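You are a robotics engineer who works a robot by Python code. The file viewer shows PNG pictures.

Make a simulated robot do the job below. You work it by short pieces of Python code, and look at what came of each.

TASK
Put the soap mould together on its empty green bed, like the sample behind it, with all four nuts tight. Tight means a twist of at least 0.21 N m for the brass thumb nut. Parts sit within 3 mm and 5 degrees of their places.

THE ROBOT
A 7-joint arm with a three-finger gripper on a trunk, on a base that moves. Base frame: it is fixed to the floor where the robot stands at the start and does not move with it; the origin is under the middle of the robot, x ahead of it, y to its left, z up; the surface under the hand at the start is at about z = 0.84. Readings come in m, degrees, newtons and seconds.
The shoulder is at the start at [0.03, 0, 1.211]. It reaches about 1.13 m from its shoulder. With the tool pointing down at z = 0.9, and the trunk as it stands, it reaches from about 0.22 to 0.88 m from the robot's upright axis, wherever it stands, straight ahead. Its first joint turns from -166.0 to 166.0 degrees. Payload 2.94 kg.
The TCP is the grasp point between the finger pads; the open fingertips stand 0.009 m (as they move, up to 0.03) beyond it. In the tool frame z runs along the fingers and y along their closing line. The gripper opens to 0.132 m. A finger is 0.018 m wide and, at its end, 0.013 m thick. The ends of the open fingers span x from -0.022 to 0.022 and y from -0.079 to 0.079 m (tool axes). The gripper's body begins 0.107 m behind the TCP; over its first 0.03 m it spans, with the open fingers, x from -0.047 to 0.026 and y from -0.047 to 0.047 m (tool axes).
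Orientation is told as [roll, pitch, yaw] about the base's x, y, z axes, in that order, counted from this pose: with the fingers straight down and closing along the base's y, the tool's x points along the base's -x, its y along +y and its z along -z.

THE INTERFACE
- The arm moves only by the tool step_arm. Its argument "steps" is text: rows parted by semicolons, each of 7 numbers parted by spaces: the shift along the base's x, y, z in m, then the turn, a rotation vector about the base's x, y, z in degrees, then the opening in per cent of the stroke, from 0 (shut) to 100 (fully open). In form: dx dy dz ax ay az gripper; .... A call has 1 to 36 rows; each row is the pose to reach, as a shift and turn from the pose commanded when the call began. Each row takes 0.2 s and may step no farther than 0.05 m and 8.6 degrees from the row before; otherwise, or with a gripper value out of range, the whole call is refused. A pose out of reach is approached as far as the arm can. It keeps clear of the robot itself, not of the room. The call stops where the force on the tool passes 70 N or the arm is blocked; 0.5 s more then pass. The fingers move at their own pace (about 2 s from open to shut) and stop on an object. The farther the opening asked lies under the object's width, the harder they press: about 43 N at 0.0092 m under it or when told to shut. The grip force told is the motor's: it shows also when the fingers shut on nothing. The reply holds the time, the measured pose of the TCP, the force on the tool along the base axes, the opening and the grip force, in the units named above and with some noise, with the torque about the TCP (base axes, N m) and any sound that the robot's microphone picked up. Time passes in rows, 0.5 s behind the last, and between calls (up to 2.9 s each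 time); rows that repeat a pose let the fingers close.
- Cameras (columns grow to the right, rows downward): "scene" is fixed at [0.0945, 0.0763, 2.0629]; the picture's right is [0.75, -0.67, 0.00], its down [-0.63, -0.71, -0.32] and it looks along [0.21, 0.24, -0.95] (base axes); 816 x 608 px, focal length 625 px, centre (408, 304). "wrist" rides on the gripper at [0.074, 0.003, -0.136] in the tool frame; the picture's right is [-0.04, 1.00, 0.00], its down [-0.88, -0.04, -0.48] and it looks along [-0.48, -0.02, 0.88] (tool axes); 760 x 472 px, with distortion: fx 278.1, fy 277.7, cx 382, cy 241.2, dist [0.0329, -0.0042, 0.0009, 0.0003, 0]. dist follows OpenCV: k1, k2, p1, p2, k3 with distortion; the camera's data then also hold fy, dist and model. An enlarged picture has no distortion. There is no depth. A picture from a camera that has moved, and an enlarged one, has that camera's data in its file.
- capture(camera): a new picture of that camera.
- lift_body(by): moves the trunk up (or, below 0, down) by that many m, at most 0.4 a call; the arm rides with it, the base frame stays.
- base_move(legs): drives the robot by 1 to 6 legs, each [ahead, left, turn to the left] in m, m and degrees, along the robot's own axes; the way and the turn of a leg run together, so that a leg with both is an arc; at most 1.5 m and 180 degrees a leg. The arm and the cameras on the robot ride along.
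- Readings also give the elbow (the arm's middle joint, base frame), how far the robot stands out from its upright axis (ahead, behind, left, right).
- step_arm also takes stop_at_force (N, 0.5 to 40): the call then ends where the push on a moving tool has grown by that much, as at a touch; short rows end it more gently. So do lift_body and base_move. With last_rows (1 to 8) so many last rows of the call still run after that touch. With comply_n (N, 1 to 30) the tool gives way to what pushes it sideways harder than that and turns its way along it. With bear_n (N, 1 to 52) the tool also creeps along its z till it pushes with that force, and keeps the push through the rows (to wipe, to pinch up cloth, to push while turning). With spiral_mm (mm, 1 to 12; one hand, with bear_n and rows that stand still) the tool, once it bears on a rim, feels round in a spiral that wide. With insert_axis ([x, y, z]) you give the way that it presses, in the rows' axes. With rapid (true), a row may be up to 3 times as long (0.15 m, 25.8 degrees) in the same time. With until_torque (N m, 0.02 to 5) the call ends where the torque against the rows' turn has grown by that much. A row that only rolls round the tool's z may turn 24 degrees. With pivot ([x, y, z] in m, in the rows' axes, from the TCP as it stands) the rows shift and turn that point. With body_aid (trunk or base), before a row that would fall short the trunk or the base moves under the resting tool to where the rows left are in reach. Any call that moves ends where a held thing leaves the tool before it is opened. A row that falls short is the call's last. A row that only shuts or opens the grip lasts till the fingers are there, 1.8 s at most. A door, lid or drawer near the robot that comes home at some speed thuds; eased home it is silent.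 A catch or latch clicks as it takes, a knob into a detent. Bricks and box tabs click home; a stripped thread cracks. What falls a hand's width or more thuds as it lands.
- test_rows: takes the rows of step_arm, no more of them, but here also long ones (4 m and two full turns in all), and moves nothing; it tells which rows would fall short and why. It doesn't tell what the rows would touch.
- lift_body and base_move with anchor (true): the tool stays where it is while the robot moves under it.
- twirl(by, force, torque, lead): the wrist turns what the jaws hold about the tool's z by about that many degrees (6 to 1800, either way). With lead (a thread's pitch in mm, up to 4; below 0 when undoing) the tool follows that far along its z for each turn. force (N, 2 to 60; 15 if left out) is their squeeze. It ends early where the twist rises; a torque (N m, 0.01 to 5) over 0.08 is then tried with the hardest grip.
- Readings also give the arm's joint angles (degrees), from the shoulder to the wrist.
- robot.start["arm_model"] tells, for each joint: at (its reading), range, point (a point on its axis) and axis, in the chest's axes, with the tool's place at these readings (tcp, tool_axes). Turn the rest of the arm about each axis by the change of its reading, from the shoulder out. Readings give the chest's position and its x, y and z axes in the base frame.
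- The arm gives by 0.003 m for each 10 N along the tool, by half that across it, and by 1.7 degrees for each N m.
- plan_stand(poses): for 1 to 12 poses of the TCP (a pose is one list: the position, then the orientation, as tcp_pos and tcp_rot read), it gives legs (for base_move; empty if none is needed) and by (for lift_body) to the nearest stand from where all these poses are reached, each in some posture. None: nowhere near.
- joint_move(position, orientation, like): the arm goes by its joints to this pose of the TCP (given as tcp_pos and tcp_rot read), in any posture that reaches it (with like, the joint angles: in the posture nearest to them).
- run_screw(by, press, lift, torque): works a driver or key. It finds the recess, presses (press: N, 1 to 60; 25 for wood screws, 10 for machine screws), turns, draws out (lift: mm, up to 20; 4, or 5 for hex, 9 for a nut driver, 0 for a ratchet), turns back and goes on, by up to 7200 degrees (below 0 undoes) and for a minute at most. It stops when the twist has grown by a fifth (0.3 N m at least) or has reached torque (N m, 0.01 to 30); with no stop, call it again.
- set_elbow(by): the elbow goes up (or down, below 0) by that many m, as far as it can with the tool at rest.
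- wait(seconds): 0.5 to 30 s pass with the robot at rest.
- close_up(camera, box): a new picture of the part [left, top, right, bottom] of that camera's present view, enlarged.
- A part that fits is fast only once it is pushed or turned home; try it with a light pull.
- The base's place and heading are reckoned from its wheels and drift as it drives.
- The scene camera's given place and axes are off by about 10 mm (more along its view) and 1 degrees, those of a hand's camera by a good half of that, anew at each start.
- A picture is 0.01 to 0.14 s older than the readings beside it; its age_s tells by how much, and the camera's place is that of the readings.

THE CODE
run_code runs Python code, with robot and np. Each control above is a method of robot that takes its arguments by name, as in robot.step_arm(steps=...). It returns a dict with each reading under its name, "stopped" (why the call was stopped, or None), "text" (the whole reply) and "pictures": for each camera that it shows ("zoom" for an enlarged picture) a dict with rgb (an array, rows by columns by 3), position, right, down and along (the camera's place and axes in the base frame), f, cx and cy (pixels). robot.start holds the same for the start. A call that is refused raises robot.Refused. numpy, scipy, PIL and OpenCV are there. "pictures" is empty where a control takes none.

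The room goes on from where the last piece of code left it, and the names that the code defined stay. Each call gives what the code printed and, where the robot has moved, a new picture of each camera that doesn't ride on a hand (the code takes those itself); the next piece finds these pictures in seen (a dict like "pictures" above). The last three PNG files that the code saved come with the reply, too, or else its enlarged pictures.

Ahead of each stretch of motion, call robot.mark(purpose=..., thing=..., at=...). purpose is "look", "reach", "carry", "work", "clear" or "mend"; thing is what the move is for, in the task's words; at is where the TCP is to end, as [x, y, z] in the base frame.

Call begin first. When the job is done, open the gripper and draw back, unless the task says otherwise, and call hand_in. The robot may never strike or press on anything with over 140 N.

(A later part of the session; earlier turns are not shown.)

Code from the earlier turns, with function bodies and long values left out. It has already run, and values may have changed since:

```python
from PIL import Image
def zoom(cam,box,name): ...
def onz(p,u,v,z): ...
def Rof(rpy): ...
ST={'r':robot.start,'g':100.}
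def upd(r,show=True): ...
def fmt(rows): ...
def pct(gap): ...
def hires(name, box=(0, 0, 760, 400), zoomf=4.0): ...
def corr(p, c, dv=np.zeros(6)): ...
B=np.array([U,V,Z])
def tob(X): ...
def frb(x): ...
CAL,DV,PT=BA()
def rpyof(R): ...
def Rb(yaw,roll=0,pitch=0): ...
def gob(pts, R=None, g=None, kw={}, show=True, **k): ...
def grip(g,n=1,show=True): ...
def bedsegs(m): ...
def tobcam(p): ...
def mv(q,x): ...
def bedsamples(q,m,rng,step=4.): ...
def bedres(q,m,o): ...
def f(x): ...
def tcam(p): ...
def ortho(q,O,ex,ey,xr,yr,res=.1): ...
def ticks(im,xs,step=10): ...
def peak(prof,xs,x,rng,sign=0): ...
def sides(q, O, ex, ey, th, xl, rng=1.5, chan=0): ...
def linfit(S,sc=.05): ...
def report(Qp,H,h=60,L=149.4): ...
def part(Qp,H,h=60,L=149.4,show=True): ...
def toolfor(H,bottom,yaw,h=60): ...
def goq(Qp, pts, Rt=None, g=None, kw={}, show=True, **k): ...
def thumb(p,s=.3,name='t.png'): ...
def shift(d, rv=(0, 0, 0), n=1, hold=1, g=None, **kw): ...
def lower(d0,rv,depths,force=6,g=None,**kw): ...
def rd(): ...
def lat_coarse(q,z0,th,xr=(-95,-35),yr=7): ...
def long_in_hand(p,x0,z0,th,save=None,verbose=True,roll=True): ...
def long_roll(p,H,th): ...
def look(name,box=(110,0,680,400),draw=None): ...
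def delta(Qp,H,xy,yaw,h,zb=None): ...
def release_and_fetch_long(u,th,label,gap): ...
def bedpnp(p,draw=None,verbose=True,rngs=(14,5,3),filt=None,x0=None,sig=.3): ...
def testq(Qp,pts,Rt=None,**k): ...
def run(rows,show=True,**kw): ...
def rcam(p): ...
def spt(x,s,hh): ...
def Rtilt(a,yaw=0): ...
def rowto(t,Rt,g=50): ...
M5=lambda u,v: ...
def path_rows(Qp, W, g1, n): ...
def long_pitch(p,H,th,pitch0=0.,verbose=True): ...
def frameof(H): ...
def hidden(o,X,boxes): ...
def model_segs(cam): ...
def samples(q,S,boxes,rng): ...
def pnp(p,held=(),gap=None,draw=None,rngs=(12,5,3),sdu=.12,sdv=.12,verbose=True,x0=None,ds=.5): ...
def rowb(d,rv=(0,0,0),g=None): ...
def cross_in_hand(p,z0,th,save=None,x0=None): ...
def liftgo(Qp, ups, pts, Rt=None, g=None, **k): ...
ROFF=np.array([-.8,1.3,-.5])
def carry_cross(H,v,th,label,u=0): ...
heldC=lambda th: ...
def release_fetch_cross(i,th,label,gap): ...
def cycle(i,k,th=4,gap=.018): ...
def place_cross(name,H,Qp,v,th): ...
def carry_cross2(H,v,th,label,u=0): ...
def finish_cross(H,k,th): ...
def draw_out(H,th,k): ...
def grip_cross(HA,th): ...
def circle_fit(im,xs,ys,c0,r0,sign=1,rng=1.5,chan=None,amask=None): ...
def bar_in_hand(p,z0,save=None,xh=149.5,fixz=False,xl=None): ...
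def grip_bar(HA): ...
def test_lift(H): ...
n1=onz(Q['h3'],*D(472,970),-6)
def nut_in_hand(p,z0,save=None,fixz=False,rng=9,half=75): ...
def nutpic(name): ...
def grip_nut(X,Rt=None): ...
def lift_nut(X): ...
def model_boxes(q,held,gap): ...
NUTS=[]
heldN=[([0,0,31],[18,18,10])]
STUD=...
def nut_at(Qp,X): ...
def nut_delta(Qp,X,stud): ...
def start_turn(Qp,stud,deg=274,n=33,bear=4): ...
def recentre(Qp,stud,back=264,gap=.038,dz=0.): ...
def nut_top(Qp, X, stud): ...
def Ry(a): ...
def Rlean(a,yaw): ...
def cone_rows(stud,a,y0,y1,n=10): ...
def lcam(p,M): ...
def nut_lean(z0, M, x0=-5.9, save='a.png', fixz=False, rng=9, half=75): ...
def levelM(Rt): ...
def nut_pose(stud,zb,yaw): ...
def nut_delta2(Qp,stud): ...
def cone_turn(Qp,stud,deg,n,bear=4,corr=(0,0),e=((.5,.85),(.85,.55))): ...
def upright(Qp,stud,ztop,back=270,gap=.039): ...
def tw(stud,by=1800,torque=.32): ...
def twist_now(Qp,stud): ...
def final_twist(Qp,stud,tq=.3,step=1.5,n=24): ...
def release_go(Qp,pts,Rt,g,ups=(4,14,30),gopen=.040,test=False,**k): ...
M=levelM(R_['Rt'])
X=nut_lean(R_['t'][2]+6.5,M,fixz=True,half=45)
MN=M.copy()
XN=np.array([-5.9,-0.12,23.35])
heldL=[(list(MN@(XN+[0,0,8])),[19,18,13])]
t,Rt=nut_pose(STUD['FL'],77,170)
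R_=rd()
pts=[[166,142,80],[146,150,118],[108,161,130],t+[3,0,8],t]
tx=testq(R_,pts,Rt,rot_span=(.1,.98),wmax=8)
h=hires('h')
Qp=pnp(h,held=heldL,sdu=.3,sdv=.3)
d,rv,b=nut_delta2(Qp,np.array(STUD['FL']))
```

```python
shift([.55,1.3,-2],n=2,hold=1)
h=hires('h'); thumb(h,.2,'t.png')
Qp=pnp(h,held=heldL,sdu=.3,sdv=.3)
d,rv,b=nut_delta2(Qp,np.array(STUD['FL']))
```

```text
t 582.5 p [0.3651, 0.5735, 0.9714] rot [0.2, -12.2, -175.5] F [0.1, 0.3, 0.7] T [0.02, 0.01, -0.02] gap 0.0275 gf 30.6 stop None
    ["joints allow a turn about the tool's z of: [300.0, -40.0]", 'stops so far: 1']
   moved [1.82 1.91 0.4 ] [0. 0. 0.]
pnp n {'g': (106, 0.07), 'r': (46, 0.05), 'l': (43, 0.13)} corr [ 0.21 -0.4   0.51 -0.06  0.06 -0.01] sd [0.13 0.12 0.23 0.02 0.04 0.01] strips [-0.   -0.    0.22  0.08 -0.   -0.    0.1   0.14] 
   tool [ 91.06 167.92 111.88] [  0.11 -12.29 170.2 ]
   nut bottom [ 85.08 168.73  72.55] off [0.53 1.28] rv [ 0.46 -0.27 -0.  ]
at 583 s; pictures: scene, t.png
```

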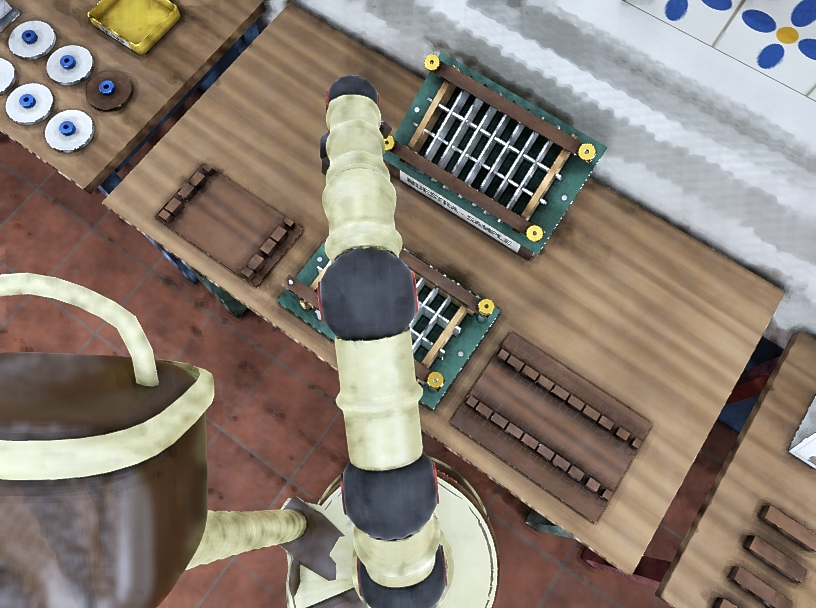

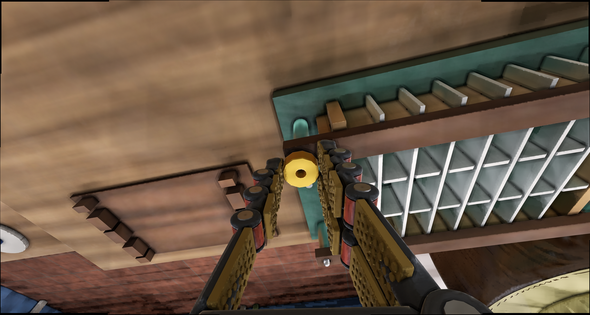

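```python
r=lower([-.3,-.7],[0,0,0],[1,2,3,4,5,6,7],force=4)
h=hires('h'); thumb(h,.2,'t.png')
X2=nut_lean(22.99,MN,fixz=True,half=45,save='b.png')
Qp=pnp(h,held=heldL,sdu=.3,sdv=.3)
d,rv,b=nut_delta2(Qp,np.array(STUD['FL'])); print('F bed',B@np.array(ST['r']['wrist_force']))
```

```text
t 583.9 p [0.365, 0.5729, 0.9665] rot [0.2, -12.2, -175.5] F [2.5, -1.4, -1.1] T [0.0, -0.01, 0.0] gap 0.0275 gf 30.1 stop stopped in row 4: the force on the tool changed by as much as was asked; the commanded pose now lies on the row's line, as far along as the tool got
    ["joints allow a turn about the tool's z of: [300.0, -40.0]", 'stops so far: 1', "stopped in row 4: the force on the tool changed by as much as was asked; the commanded pose now lies on the row's line, as far along as the tool got"]
   moved [-0.24 -0.56 -4.9 ]
nut: level [-5.51 -0.08 22.99] tool [-0.56  0.08 23.63] hole r 4.22 mad 0.03 | R 14.16 vertex at 7 mad 0.04
pnp n {'g': (108, 0.07), 'r': (46, 0.03), 'l': (44, 0.12)} corr [-1.82 -1.37  0.83  0.12  0.11 -0.02] sd [0.12 0.11 0.22 0.02 0.04 0.01] strips [ 0.   -0.    0.26  0.13 -0.    0.    0.11  0.17] 
   tool [ 90.9  166.37 108.64] [  0.19 -12.27 170.21]
   nut bottom [ 84.93 167.11  69.3 ] off [ 0.38 -0.34] rv [ 0.54 -0.26 -0.  ]
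F bed [ 2.0843 -1.9661 -1.1   ]
at 584 s; pictures: scene, t.png, b.png
```

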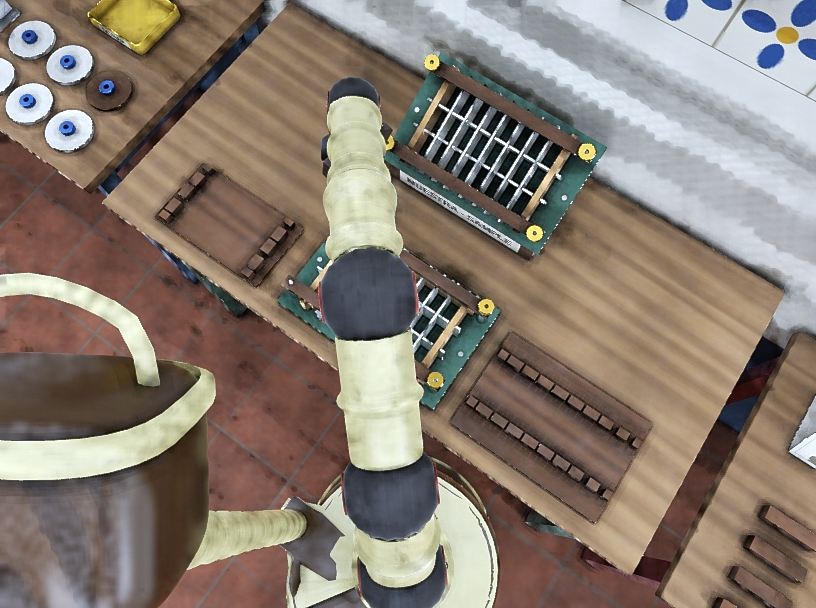

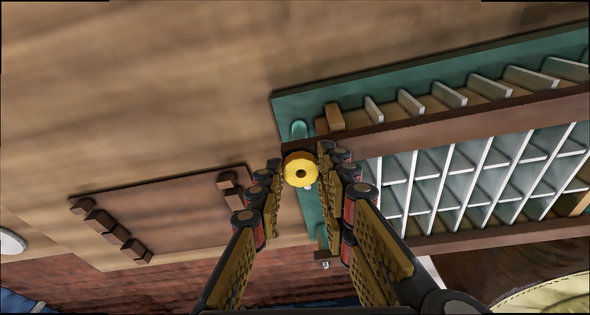

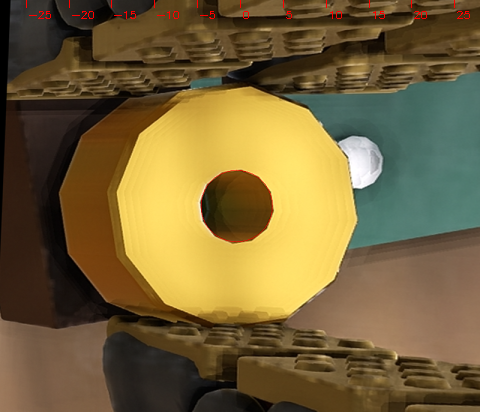

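```python
robot.mark(purpose='work',thing='brass thumb nut on the far left stud',at=[float(x) for x in frb(np.array([84.6,167.4,101])/1e3)])
r=cone_turn(Qp,np.array(STUD['FL']),272,34)
h=hires('h'); thumb(h,.35,'t.png')
X2=nut_lean(22.99,MN,fixz=True,half=45,save='b.png')
Qp=pnp(h,held=heldL,sdu=.3,sdv=.3)
d,rv,b=nut_delta2(Qp,np.array(STUD['FL'])); print('F bed',B@np.array(ST['r']['wrist_force']))
```

```text
t 591.1 p [0.3577, 0.5787, 0.9657] rot [-0.1, -12.5, -87.4] F [4.3, -5.2, 3.1] T [-0.17, 0.09, 0.02] gap 0.0275 gf 29.8 stop None
    ["joints allow a turn about the tool's z of: [20.0, -320.0]", 'stops so far: 1']
nut: level [-5.59 -0.09 22.99] tool [-0.64  0.07 23.65] hole r 4.22 mad 0.03 | R 14.12 vertex at 6 mad 0.03
pnp n {'g': (75, 0.07), 'r': (38, 0.05), 'l': (40, 0.16)} corr [-0.9  -0.87  0.09 -0.06 -0.    0.1 ] sd [0.16 0.07 0.12 0.01 0.03 0.01] strips [ 0.   -0.    0.12  0.31 -0.    0.    0.11  0.48] 
   tool [ 85.84 173.51 107.49] [  -0.12  -12.48 -101.45]
   nut bottom [ 84.68 167.46  68.18] off [0.13 0.01] rv [ 0.43  0.19 -0.  ]
F bed [ 2.9057 -6.0899  3.1   ]
at 591 s; pictures: scene, t.png, b.png
```

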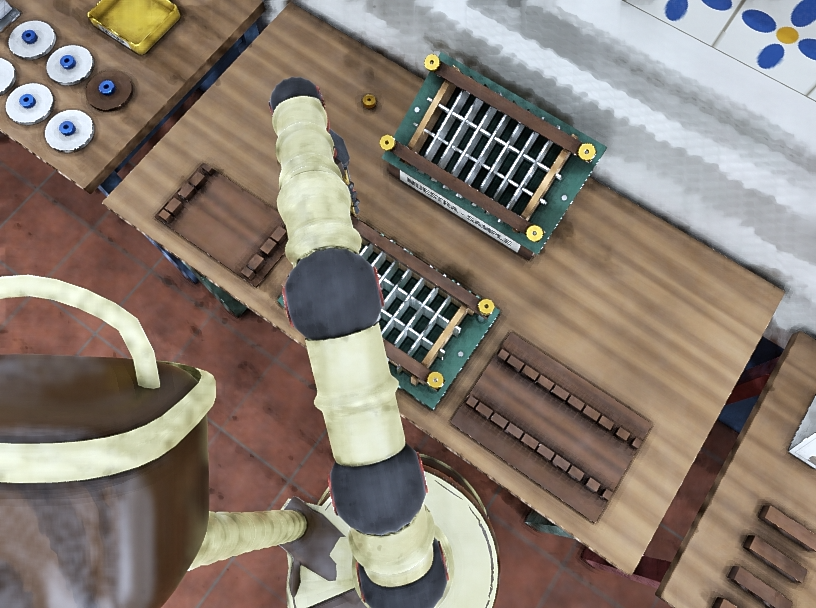

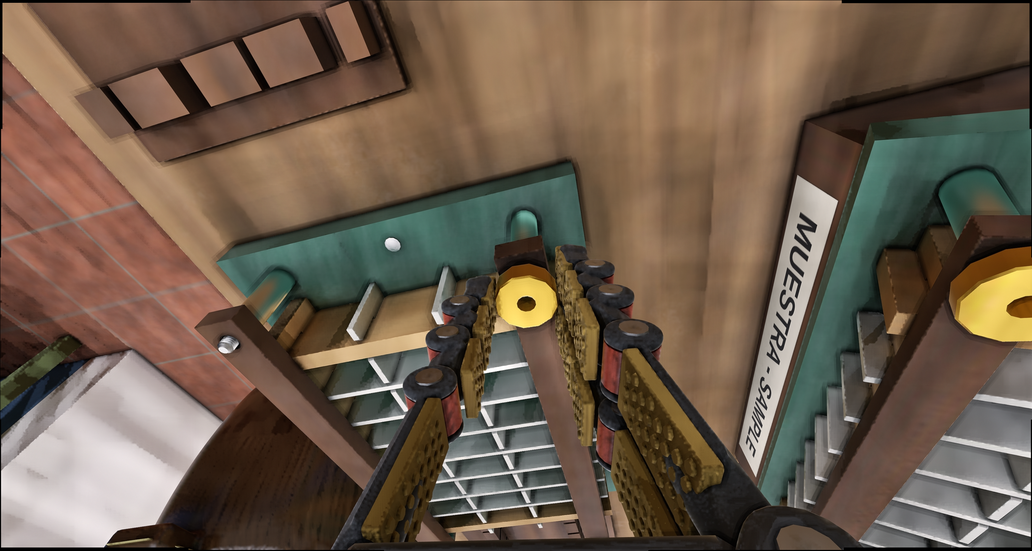

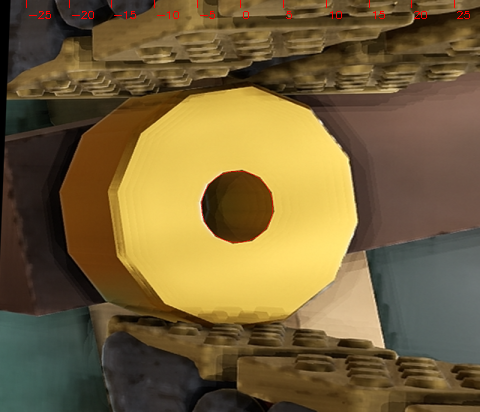

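```python
r=shift([.35,-.75,2.3],n=2,hold=2)
h=hires('h'); thumb(h,.2,'t.png')
Qp=pnp(h,held=heldL,sdu=.3,sdv=.3)
d,rv,b=nut_delta2(Qp,np.array(STUD['FL'])); print('F bed',B@np.array(ST['r'].get('mean force',ST['r']['wrist_force'])))
X2=nut_lean(22.99,MN,fixz=True,half=45,save='b.png')
```

```text
t 591.9 p [0.3577, 0.5786, 0.9658] rot [0.0, -12.4, -87.5] F [2.9, -1.5, -2.0] T [-0.08, 0.02, 0.03] gap 0.0275 gf 31.1 stop None
    ['mean force: [3.49, -1.27, -2.09]', "joints allow a turn about the tool's z of: [20.0, -320.0]", 'stops so far: 1']
   moved [-0.02 -0.1   0.1 ] [ 0.08 -0.12 -0.08]
pnp n {'g': (73, 0.05), 'r': (38, 0.05), 'l': (40, 0.12)} corr [-0.74 -0.91  0.19 -0.06 -0.02 -0.03] sd [0.16 0.07 0.12 0.01 0.03 0.01] strips [-0.    0.    0.13  0.28  0.   -0.    0.09  0.49] 
   tool [ 85.78 173.47 107.55] [  -0.04  -12.4  -101.62]
   nut bottom [ 84.67 167.47  68.23] off [0.12 0.02] rv [ 0.37  0.28 -0.  ]
F bed [ 3.0762 -2.0809 -2.09  ]
nut: level [-5.58 -0.08 22.99] tool [-0.64  0.07 23.65] hole r 4.22 mad 0.03 | R 14.13 vertex at 7 mad 0.02
at 592 s; pictures: scene, t.png, b.png
```

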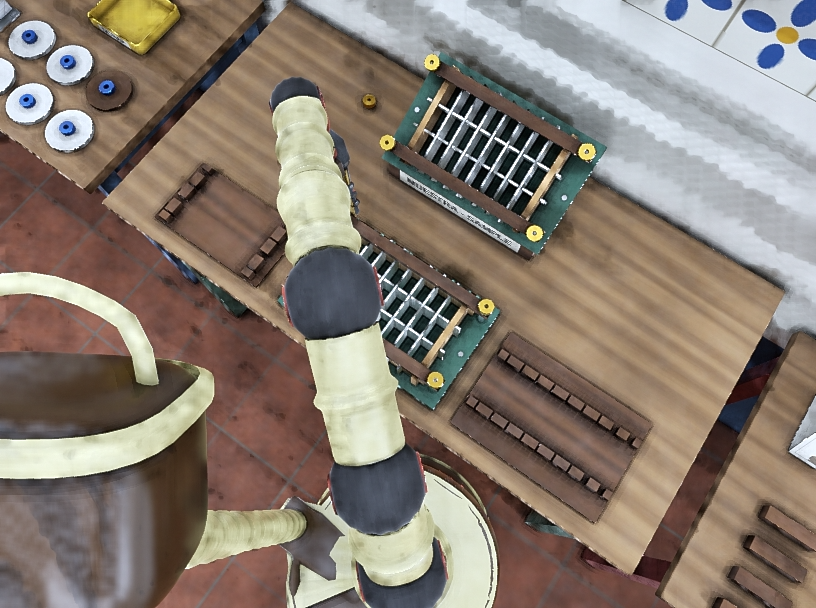

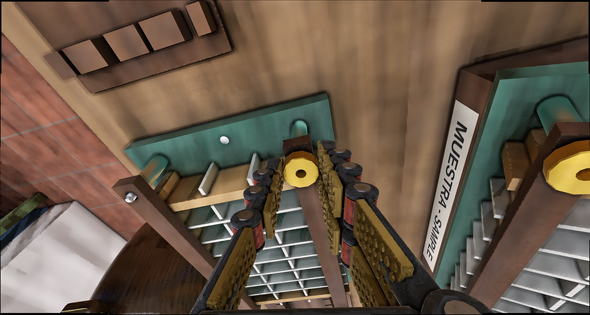

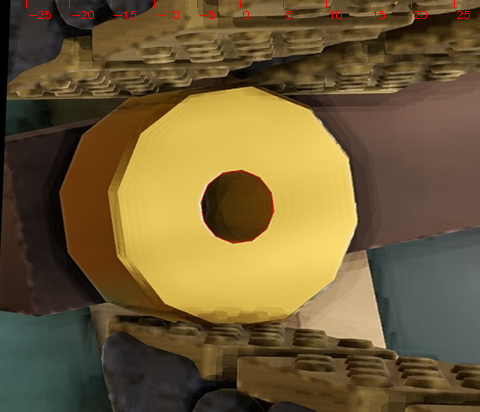

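```python
rows=upright(Qp,STUD['FL'],83.7,back=272)
r=run(rows)
h=hires('h'); thumb(h,.35,'t.png')
X=nut_in_hand(nutpic('n'),22.,'a.png',half=75,fixz=True)
Qp=pnp(h,held=heldN,sdu=.3,sdv=.3)
nut_top(Qp,X,STUD['FL']); print(Qp['Rt'].T@(np.r_[STUD['FL'],80]-Qp['t']))
```

```text
shift [-0.86 -6.35 -1.65] rv [12.14 -2.54 -0.  ]
t 596.4 p [0.3572, 0.5748, 0.9643] rot [0.1, 0.2, -175.1] F [-0.8, 0.2, 0.2] T [-0.02, 0.0, 0.01] gap 0.0392 gf 0.0 stop None
    ["joints allow a turn about the tool's z of: [290.0, -40.0]", 'stops so far: 1']
nut: in tool [ 1.66  0.59 22.  ] hole r 4.25 mad 0.03 | R 14.33 vertex at 8 mad 0.04
pnp n {'g': (120, 0.05), 'r': (37, 0.04), 'l': (36, 0.12)} corr [-2.25 -1.66 -0.23  0.03  0.07  0.03] sd [0.17 0.12 0.23 0.02 0.05 0.01] strips [ 0.   -0.    0.21  0.1  -0.   -0.    0.09  0.14] 
   tool [ 83.2  168.11 106.24] [  0.04   0.18 170.7 ]
   nut top z 83.58 (side miss 0.17), by size 84.24
[ 1.3536  0.4188 26.2415]
at 596 s; pictures: scene, t.png, a.png
```

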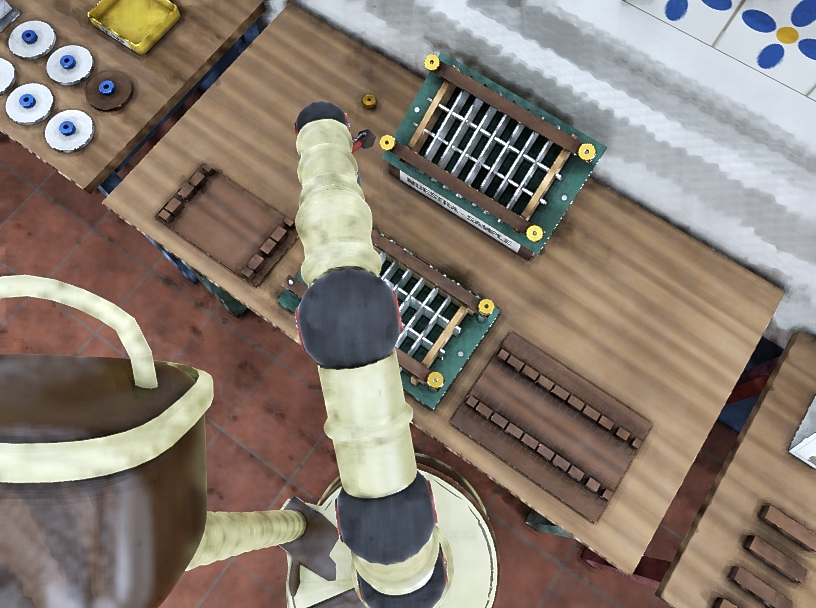

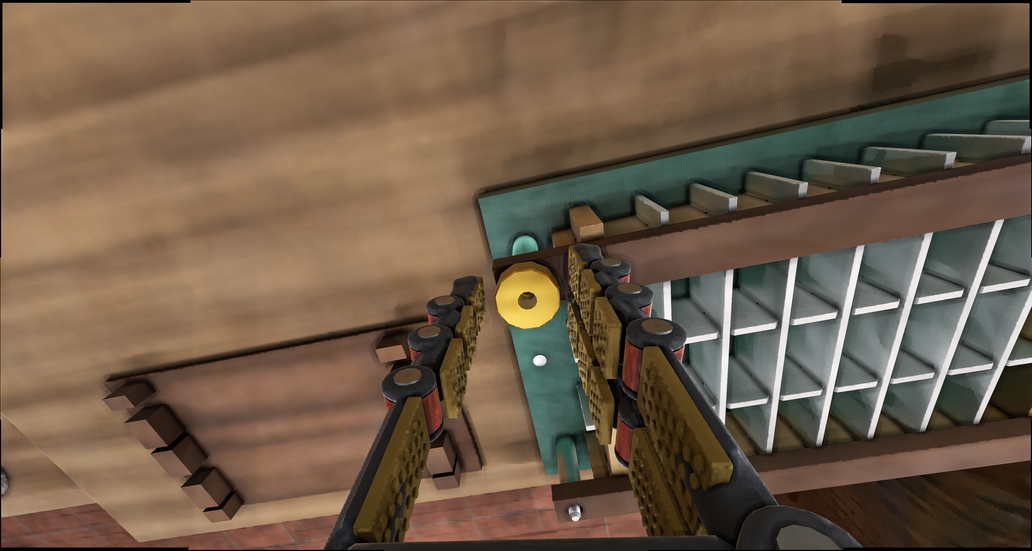

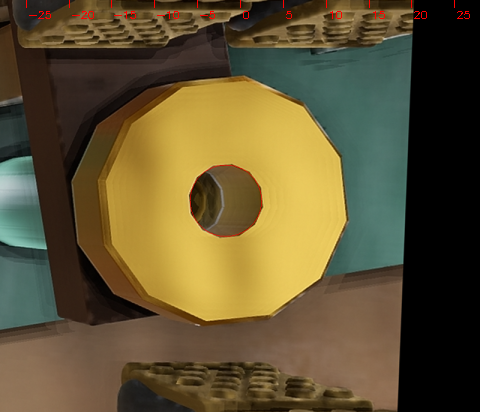

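```python
r,Qp=tw(STUD['FL']); print(Qp['Rt'].T@(np.r_[STUD['FL'],78]-Qp['t']))
```

```text
t 657.6 p [0.3593, 0.5719, 0.9603] rot [0.0, -0.8, -86.7] F [-0.4, -0.2, -0.4] T [-0.03, -0.02, 0.03] gap 0.0421 gf 0.1 stop None
    ['mean force: [-0.14, -0.52, 0.05]', 'stops so far: 1', 'fingers rolled: 1170.0', 'strokes: 7']
nut: in tool [ 1.35 -0.53 22.  ] hole r 4.27 mad 0.02 | R 14.37 vertex at 6 mad 0.05
pnp n {'g': (75, 0.06), 'r': (19, 0.04), 'l': (22, 0.16)} corr [-1.14 -2.39 -0.77 -0.03 -0.12  0.04] sd [0.22 0.1  0.17 0.03 0.05 0.01] strips [ 0.   -0.    0.13  0.18 -0.   -0.    0.06  0.47] 
   tool [ 84.82 165.89 101.19] [  -0.01   -0.81 -100.97]
   nut top z 80.13 (side miss 0.04), by size 79.17
[ 1.8077 -0.5587 23.1638]
at 658 s; pictures: scene, t.png, a.png
```

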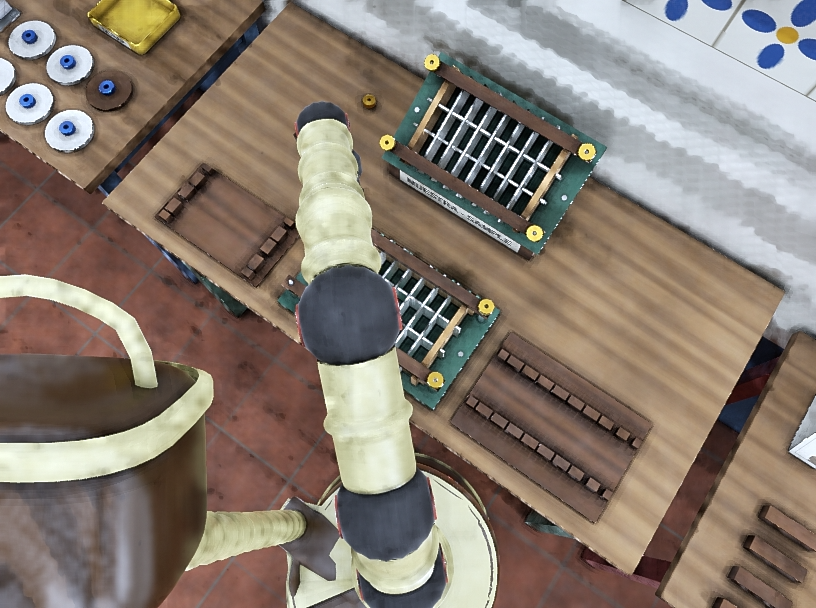

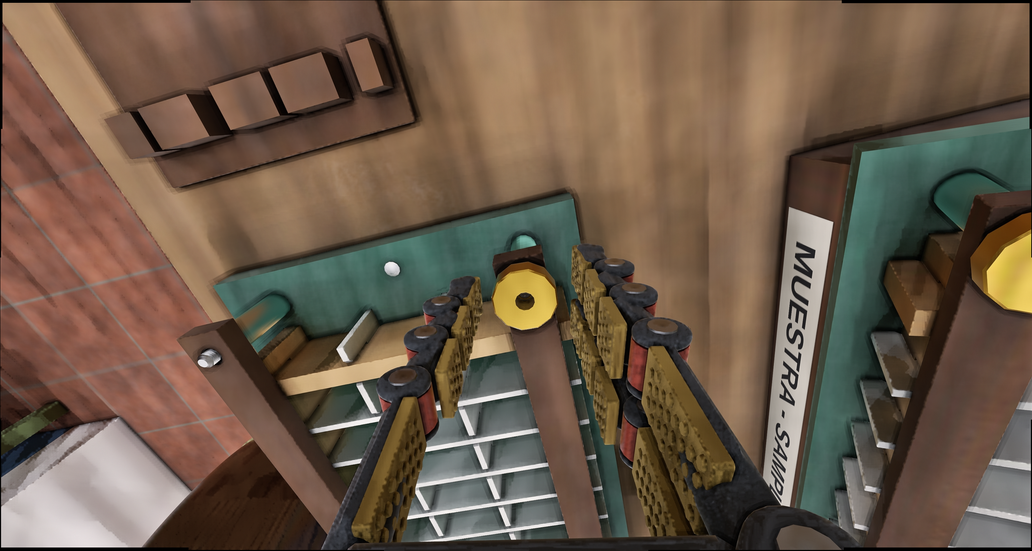

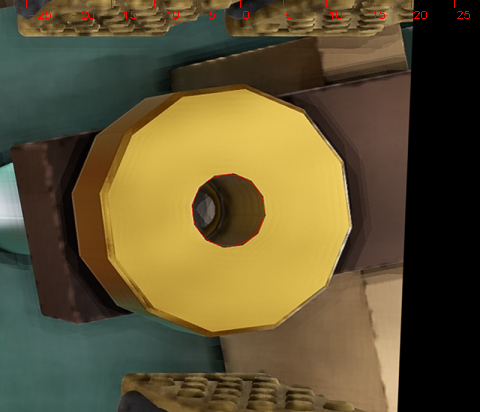

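```python
r,Qp=tw(STUD['FL'],by=900,torque=.33); print(Qp['Rt'].T@(np.r_[STUD['FL'],78]-Qp['t']))
```

```text
t 677.5 p [0.3572, 0.5729, 0.9589] rot [0.0, 1.1, 76.1] F [-0.3, 0.1, -0.4] T [0.0, 0.01, 0.01] gap 0.0421 gf 0.0 stop the twist at the wrist rose to the torque asked for
    ['mean force: [0.21, -0.28, 0.22]', 'stops so far: 1', 'fingers rolled: 10.0', 'strokes: 2', 'stopped: the twist at the wrist rose to the torque asked for']
nut: in tool [ 0.5   0.05 22.  ] hole r 4.32 mad 0.03 | R 14.50 vertex at 7 mad 0.05
pnp n {'g': (69, 0.05), 'r': (14, 0.04), 'l': (10, 0.2)} corr [ 0.18  0.06  0.19  0.06 -0.07 -0.08] sd [0.27 0.25 0.26 0.05 0.06 0.02] strips [ 0.   -0.    0.14  0.26  0.   -0.    0.19 -0.31] 
   tool [ 85.32 168.56 100.39] [-0.05  1.03 61.92]
   nut top z 79.44 (side miss 0.13), by size 78.40
[ 0.9356  0.1751 22.4096]
at 678 s; pictures: scene, t.png, a.png
```

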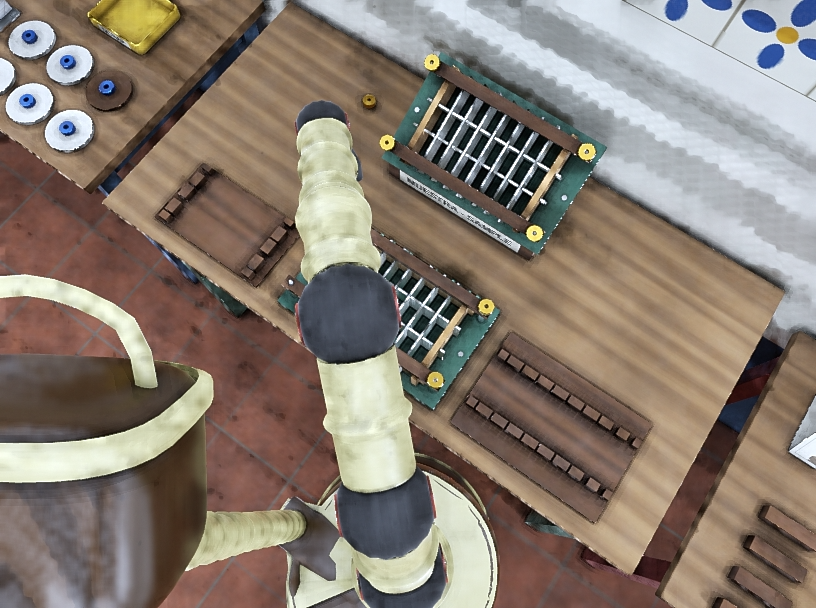

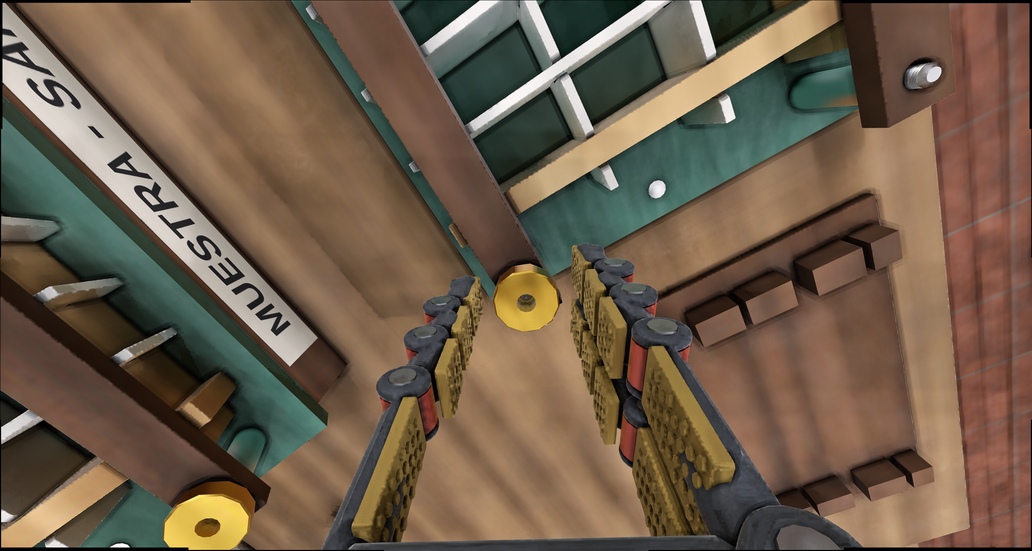

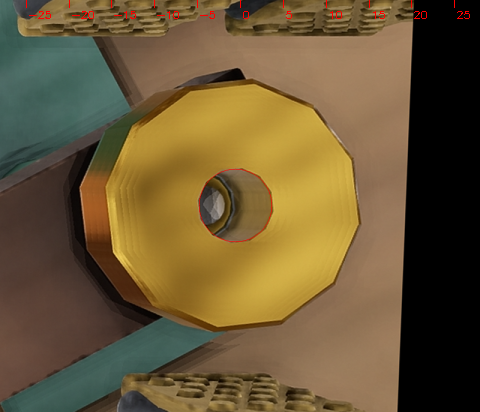

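```python
NUTS.append(tuple(STUD['FL']))
print(n1, ST['r']['text'])
def pose(t,Rt): return [float(x) for x in frb(np.array(t,float)/1e3)]+[float(x) for x in rpyof(B.T@Rt)]
c1=np.array(n1,float)
ps=[pose(c1+[0,0,22.8],Rof([0,0,0])),pose(c1+[0,0,58],Rof([0,0,0])),pose(np.r_[STUD['NL'],101],Rof([0,0,150])),pose(np.r_[STUD['NL'],101],Rof([0,0,-110]))]
print(robot.plan_stand(poses=ps)['text'])
z=zoom('scene',(130,230,430,454),'s.png'); zF=z
w=robot.capture(camera='wrist')['pictures']['wrist']; Image.fromarray(w['rgb']).resize((1140,708),Image.LANCZOS).save('w.png')
z2=zoom('scene',(230,380,536,608),'s2.png')
```

```text
[371.2792 319.1109  -6.    ] t: 677.5
tcp_pos: [0.3572, 0.5729, 0.9589]
tcp_rot: [0.0, 1.1, 76.1]
wrist_force: [-0.3, 0.1, -0.4]
mean force: [0.21, -0.28, 0.22]
ft_torque: [0.0, 0.01, 0.01]
finger_gap: 0.0421
grasp_force: 0.0
joint angles: [-44.9, 23.3, 25.5, 74.7, -0.3, 57.1, -16.0]
elbow: [0.1731, 0.2542, 1.4254]
trunk travel left (down, up): [-0.168, 0.372]
robot x, y, heading: [0.0016, -0.002, 15.0]
stands out: [0.561, 0.281, 0.53, 0.27]
chest position: [0.0032, 0.006, 1.1026]
chest axes: [[0.966, 0.2584, -0.004], [-0.2584, 0.966, -0.0045], [0.0028, 0.0054, 1.0]]
stops so far: 1
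fingers rolled: 10.0
strokes: 2
stopped: the twist at the wrist rose to the torque asked for
legs: [[0.15, 0.3, 0.0]]
by: 0.3
at 678 s; pictures: scene, s.png, w.png, s2.png
```

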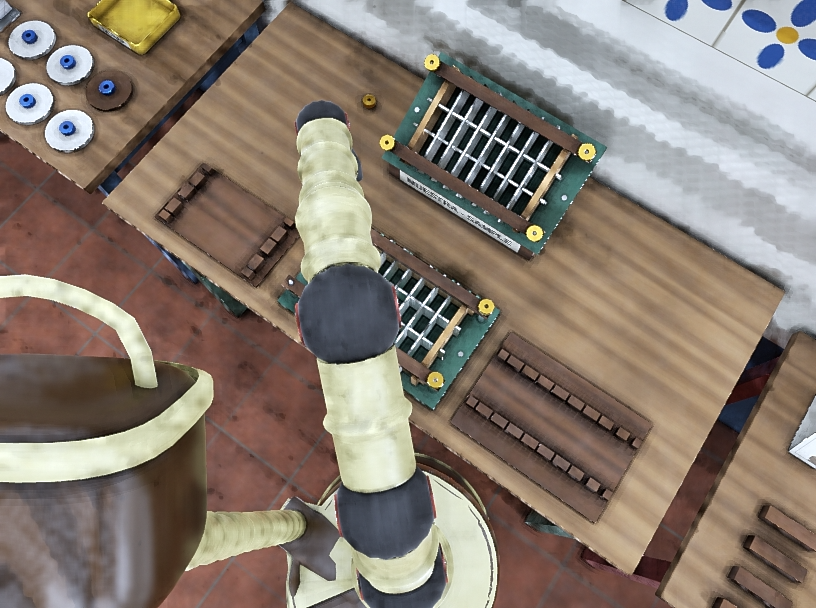

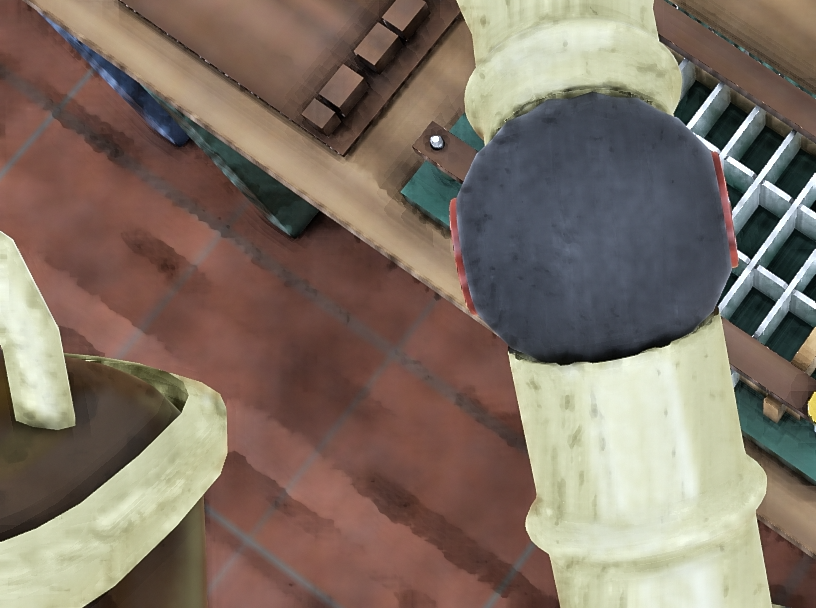

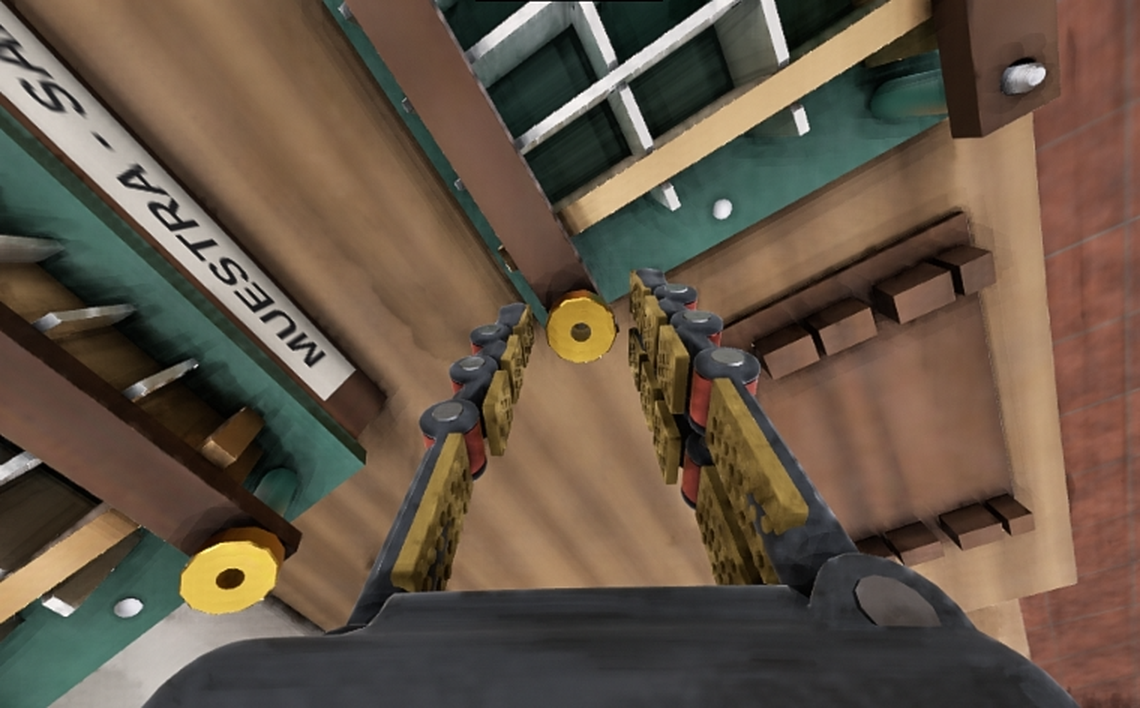

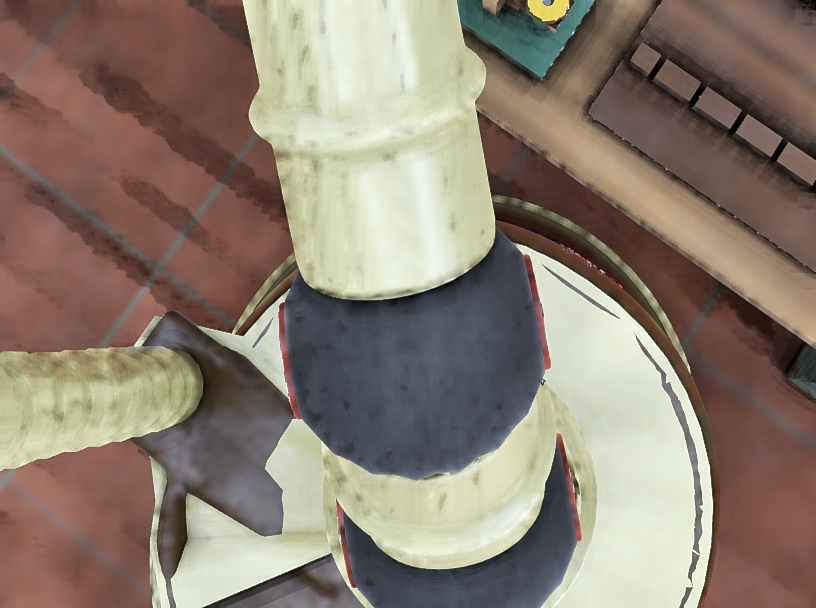

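```python
print('leg foot',np.round(tob(onz(zF,295,237,0.))*1e3),np.round(tob(onz(zF,320,212,0.))*1e3),'base axis',np.round(tob(np.array([0.0016,-0.002,0]))*1e3))
print('base rim',np.round(tob(onz(z2,612,232,0.05))*1e3),'table front',np.round(tob(onz(z2,700,262,0.838))*1e3))
for L in(240,280):
    sh=B@np.array([-np.sin(np.radians(15)),np.cos(np.radians(15)),0])*L
    print(L,robot.test_rows(steps=fmt([rowto([84,100,260],Rof([0,0,30])),rowto(c1+[0,0,58]-sh,Rof([0,0,0])),rowto(c1+[0,0,22.8]-sh,Rof([0,0,0]))]+[rowto(np.r_[STUD['NL'],105]-sh,Rof([0,0,y])) for y in(75,150,60,-30,-120)]))['text'])
```

```text
leg foot [ -86.  602. -859.] [ -42.  597. -859.] base axis [-401. -301. -859.]
base rim [ -84. -301. -809.] table front [-148. -343.  -21.]
240 would fall short: row 8 (row 8: joint 7 at its end (1 is at the shoulder); short by 0.001 m and 29.0 degrees; another posture of the arm reaches the last pose; with body_aid the robot looks for a place from which the rows are in reach)
280 would fall short: row 8 (row 8: joint 4, 7 at its end (1 is at the shoulder); short by 0.002 m and 33.0 degrees; another posture of the arm reaches the last pose; with body_aid the robot looks for a place from which the rows are in reach)
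at 678 s; pictures: scene
```

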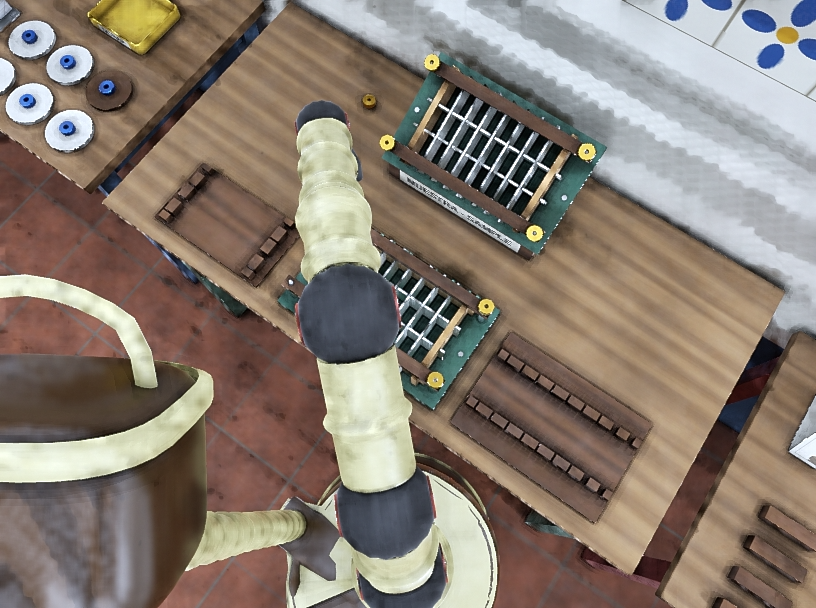

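```python
robot.mark(purpose='reach',thing='last brass thumb nut, left of the sample',at=[float(x) for x in frb((c1+[0,0,22.8])/1e3)])
run([rowb([0,0,4]),rowb([0,0,14]),rowb([0,0,30],[0,0,-2]),rowb([5,0,44],[0,0,-8]),rowb([12,0,50],[0,0,-14])])
r=robot.base_move(legs=[[0,0.25,0]]); upd(r)
print(r['robot x, y, heading'],rd()['t'],rpyof(rd()['Rt']))
h=hires('h'); thumb(h,.35,'t.png')
```

```text
t 679.1 p [0.3707, 0.5771, 1.0082] rot [0.0, 1.2, 61.8] F [0.0, 0.2, 1.1] T [0.0, -0.03, 0.0] gap 0.0421 gf 0.1 stop None
    ["joints allow a turn about the tool's z of: [170.0, -170.0]", 'stops so far: 1']
t 681.0 p [0.3028, 0.8205, 1.0077] rot [-0.2, 1.3, 62.1] F [-0.7, 1.1, 0.2] T [-0.09, 0.0, 0.0] gap 0.0421 gf 0.1 stop None
    ['stops so far: 1']
[-0.0651, 0.2449, 15.1] [ 91.0885 423.7073 148.7932] [-0.2     1.3    48.0197]
at 681 s; pictures: scene, t.png
```

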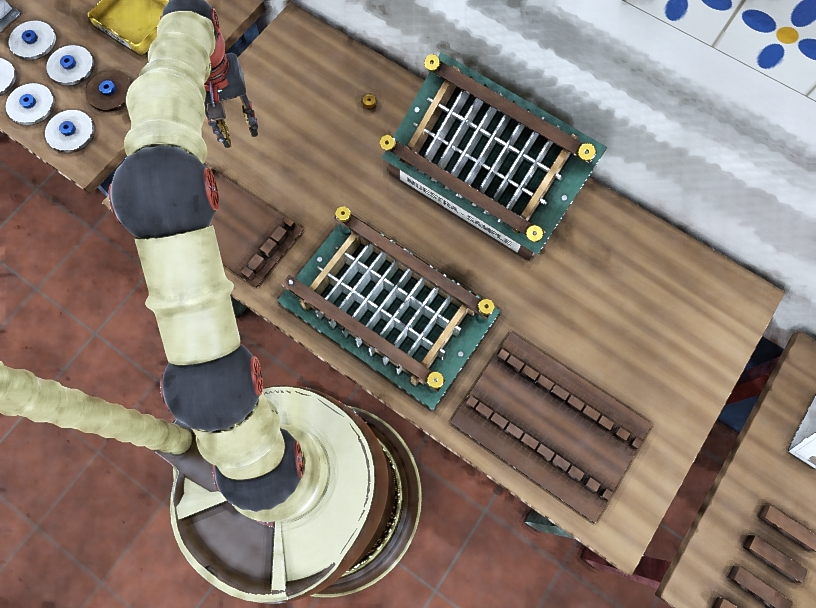

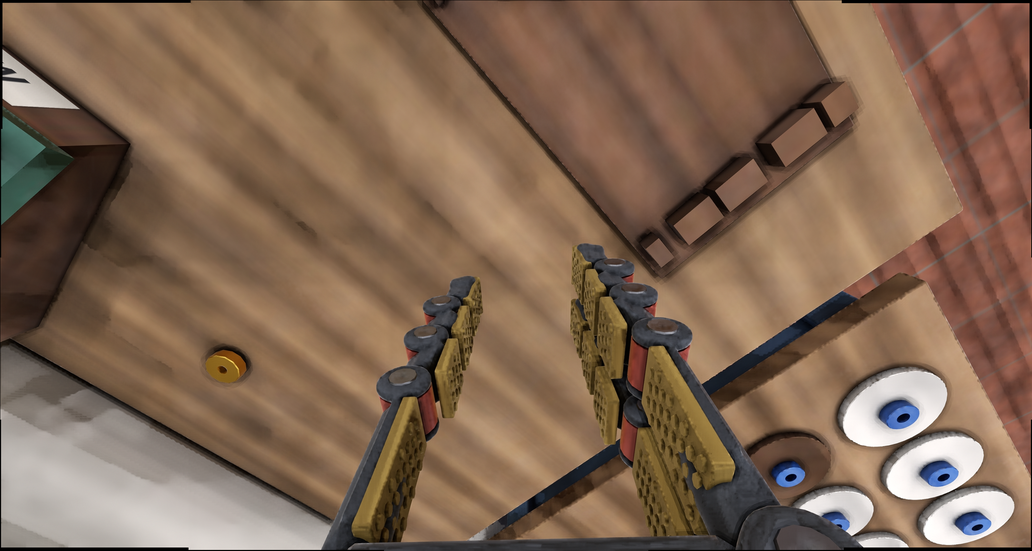

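```python
q=corr(h,CAL); cN=tob(onz(q,222.5/.35,369/.35,frb(np.array([0,0,-.0065]))[2]))*1e3; print(cN,c1)
assert np.linalg.norm(cN[:2]-c1[:2])<20
R_=rd(); hv=np.r_[cN[:2],52]
pts=[[250,375,125],[hv[0]-18,hv[1]+6,82],hv]
tx=testq(R_,pts,Rof([0,0,20])); print(tx); assert tx.startswith('every')
r=goq(R_,pts,Rof([0,0,20]),g=pct(.046),vmax=.038,hold=1,rot_span=(0,.8))
R_=rd(); print(R_['t'],rpyof(R_['Rt']))
M=levelM(R_['Rt']); X=nut_lean(R_['t'][2]+6.5,M,x0=0,fixz=True,rng=12); print(R_['t']+R_['Rt']@M@X)
```

```text
[366.5036 318.673   -6.5   ] [371.2792 319.1109  -6.    ]
every row is in reach
t 684.5 p [0.5975, 0.7862, 0.9122] rot [0.1, 0.0, 33.9] F [0.5, -0.5, 0.0] T [0.02, -0.02, -0.01] gap 0.0449 gf 0.0 stop None
    ["joints allow a turn about the tool's z of: [160.0, -170.0]", 'stops so far: 1']
[368.5898 318.7427  53.2932] [ 0.1     0.     19.8197]
nut: level [-2.94  0.53 59.79] tool [-2.94  0.43 59.79] hole r 4.23 mad 0.04 | R 14.42 vertex at 0 mad 0.06
[371.1749 320.2374  -6.5   ]
at 684 s; pictures: scene, a.png
```

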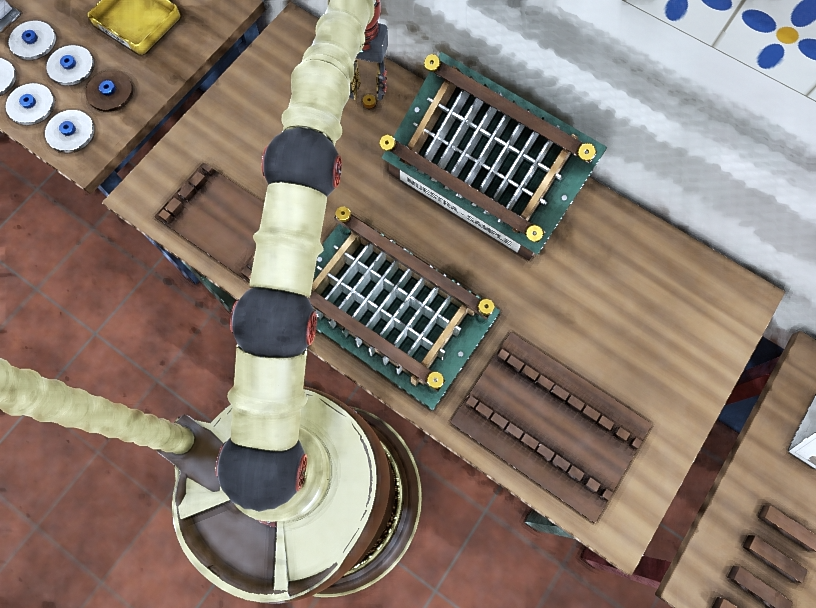

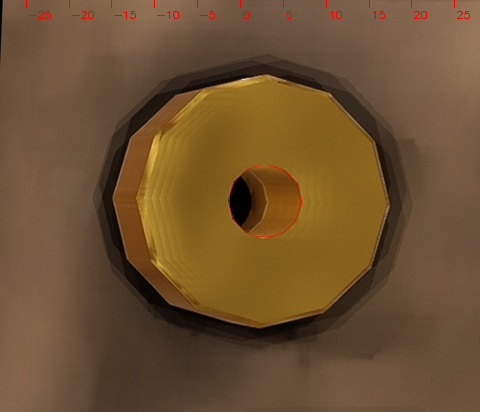

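```python
R_=rd(); c=R_['t']+R_['Rt']@M@X; t=c+[0,0,22.8]; d=t-R_['t']; print(d)
t[:2]=R_['t'][:2]+d[:2]*.9
r=goq(R_,[[t[0],t[1],t[2]+20],t],None,vmax=.009,hold=1,kw=dict(stop_at_force=5))
R_=rd(); M=levelM(R_['Rt']); print(R_['t'],rpyof(R_['Rt']))
X=nut_lean(R_['t'][2]+6.5,M,x0=0,fixz=True); print(R_['t']+R_['Rt']@M@X)
```

```text
[  2.5851   1.4946 -36.9932]
t 686.7 p [0.5977, 0.7888, 0.8762] rot [0.1, -0.1, 33.9] F [-0.5, 1.5, -0.2] T [0.01, 0.01, 0.0] gap 0.0449 gf 0.1 stop None
    ["joints allow a turn about the tool's z of: [160.0, -170.0]", 'stops so far: 1']
[369.4164 321.216   17.2932] [ 0.1    -0.1    19.8197]
nut: level [-1.36 -0.31 23.79] tool [-1.32 -0.35 23.79] hole r 3.99 mad 0.04 | R 14.71 vertex at 0 mad 0.04
[370.7996 321.3846  -6.5   ]
at 687 s; pictures: scene, a.png
```

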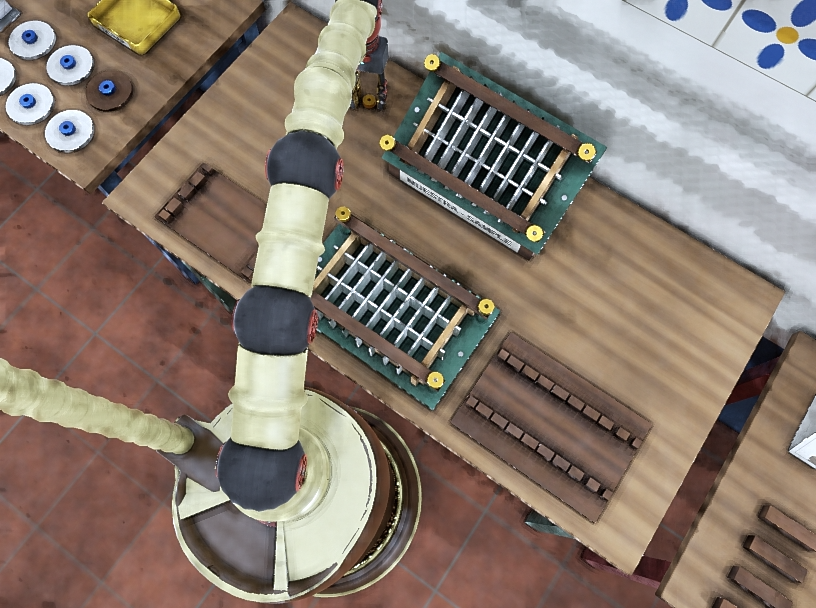

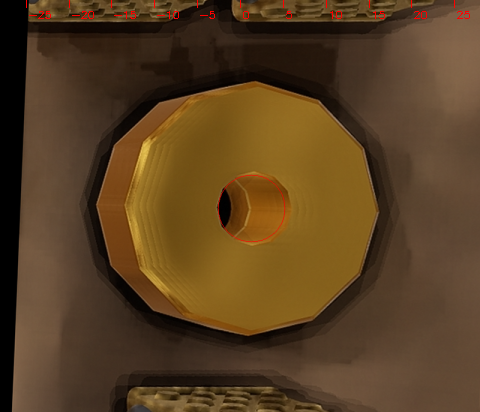

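```python
d=np.array([1.2,.4,-.5])
run([rowb(d,g=pct(.036))]*2+[rowb(d,g=pct(.0205))]*4)
R_=rd(); M=levelM(R_['Rt']); print(R_['t'])
X=nut_lean(R_['t'][2]+6.5,M,x0=0,fixz=True,half=45)
assert 26<ST['r']['finger_gap']*1e3<30 and np.abs(ST['r']['wrist_force']).max()<6
robot.mark(purpose='carry',thing='last brass thumb nut to the near left stud',at=[float(x) for x in frb(np.array([-84.8,167.3,108])/1e3)])
run([rowb([0,0,z]) for z in(2,5,9,13,16)],stop_at_force=10)
X2=nut_lean(X[2],M,x0=0,fixz=True,half=45,save='b.png')
```

```text
t 688.6 p [0.5968, 0.789, 0.8742] rot [0.1, -0.3, 34.0] F [-0.4, -0.5, 0.4] T [-0.01, 0.01, -0.01] gap 0.0288 gf 25.7 stop None
    ['mean force: [0.01, -0.06, 0.13]', "joints allow a turn about the tool's z of: [160.0, -170.0]", 'stops so far: 1']
[368.5921 321.6289  15.2932]
nut: level [ 5.08  0.89 21.79] tool [ 5.2   0.86 21.77] hole r 3.96 mad 0.05 | R 14.81 vertex at 4 mad 0.53
t 690.1 p [0.5995, 0.788, 0.8897] rot [0.1, -0.2, 34.0] F [-0.7, 0.6, -0.3] T [0.01, 0.01, 0.01] gap 0.0288 gf 25.6 stop None
    ["joints allow a turn about the tool's z of: [160.0, -170.0]", 'stops so far: 1']
nut: level [ 0.53  1.04 21.79] tool [ 0.64  1.   21.79] hole r 4.17 mad 0.10 | R 14.35 vertex at 26 mad 0.04
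at 690 s; pictures: scene, a.png, b.png
```

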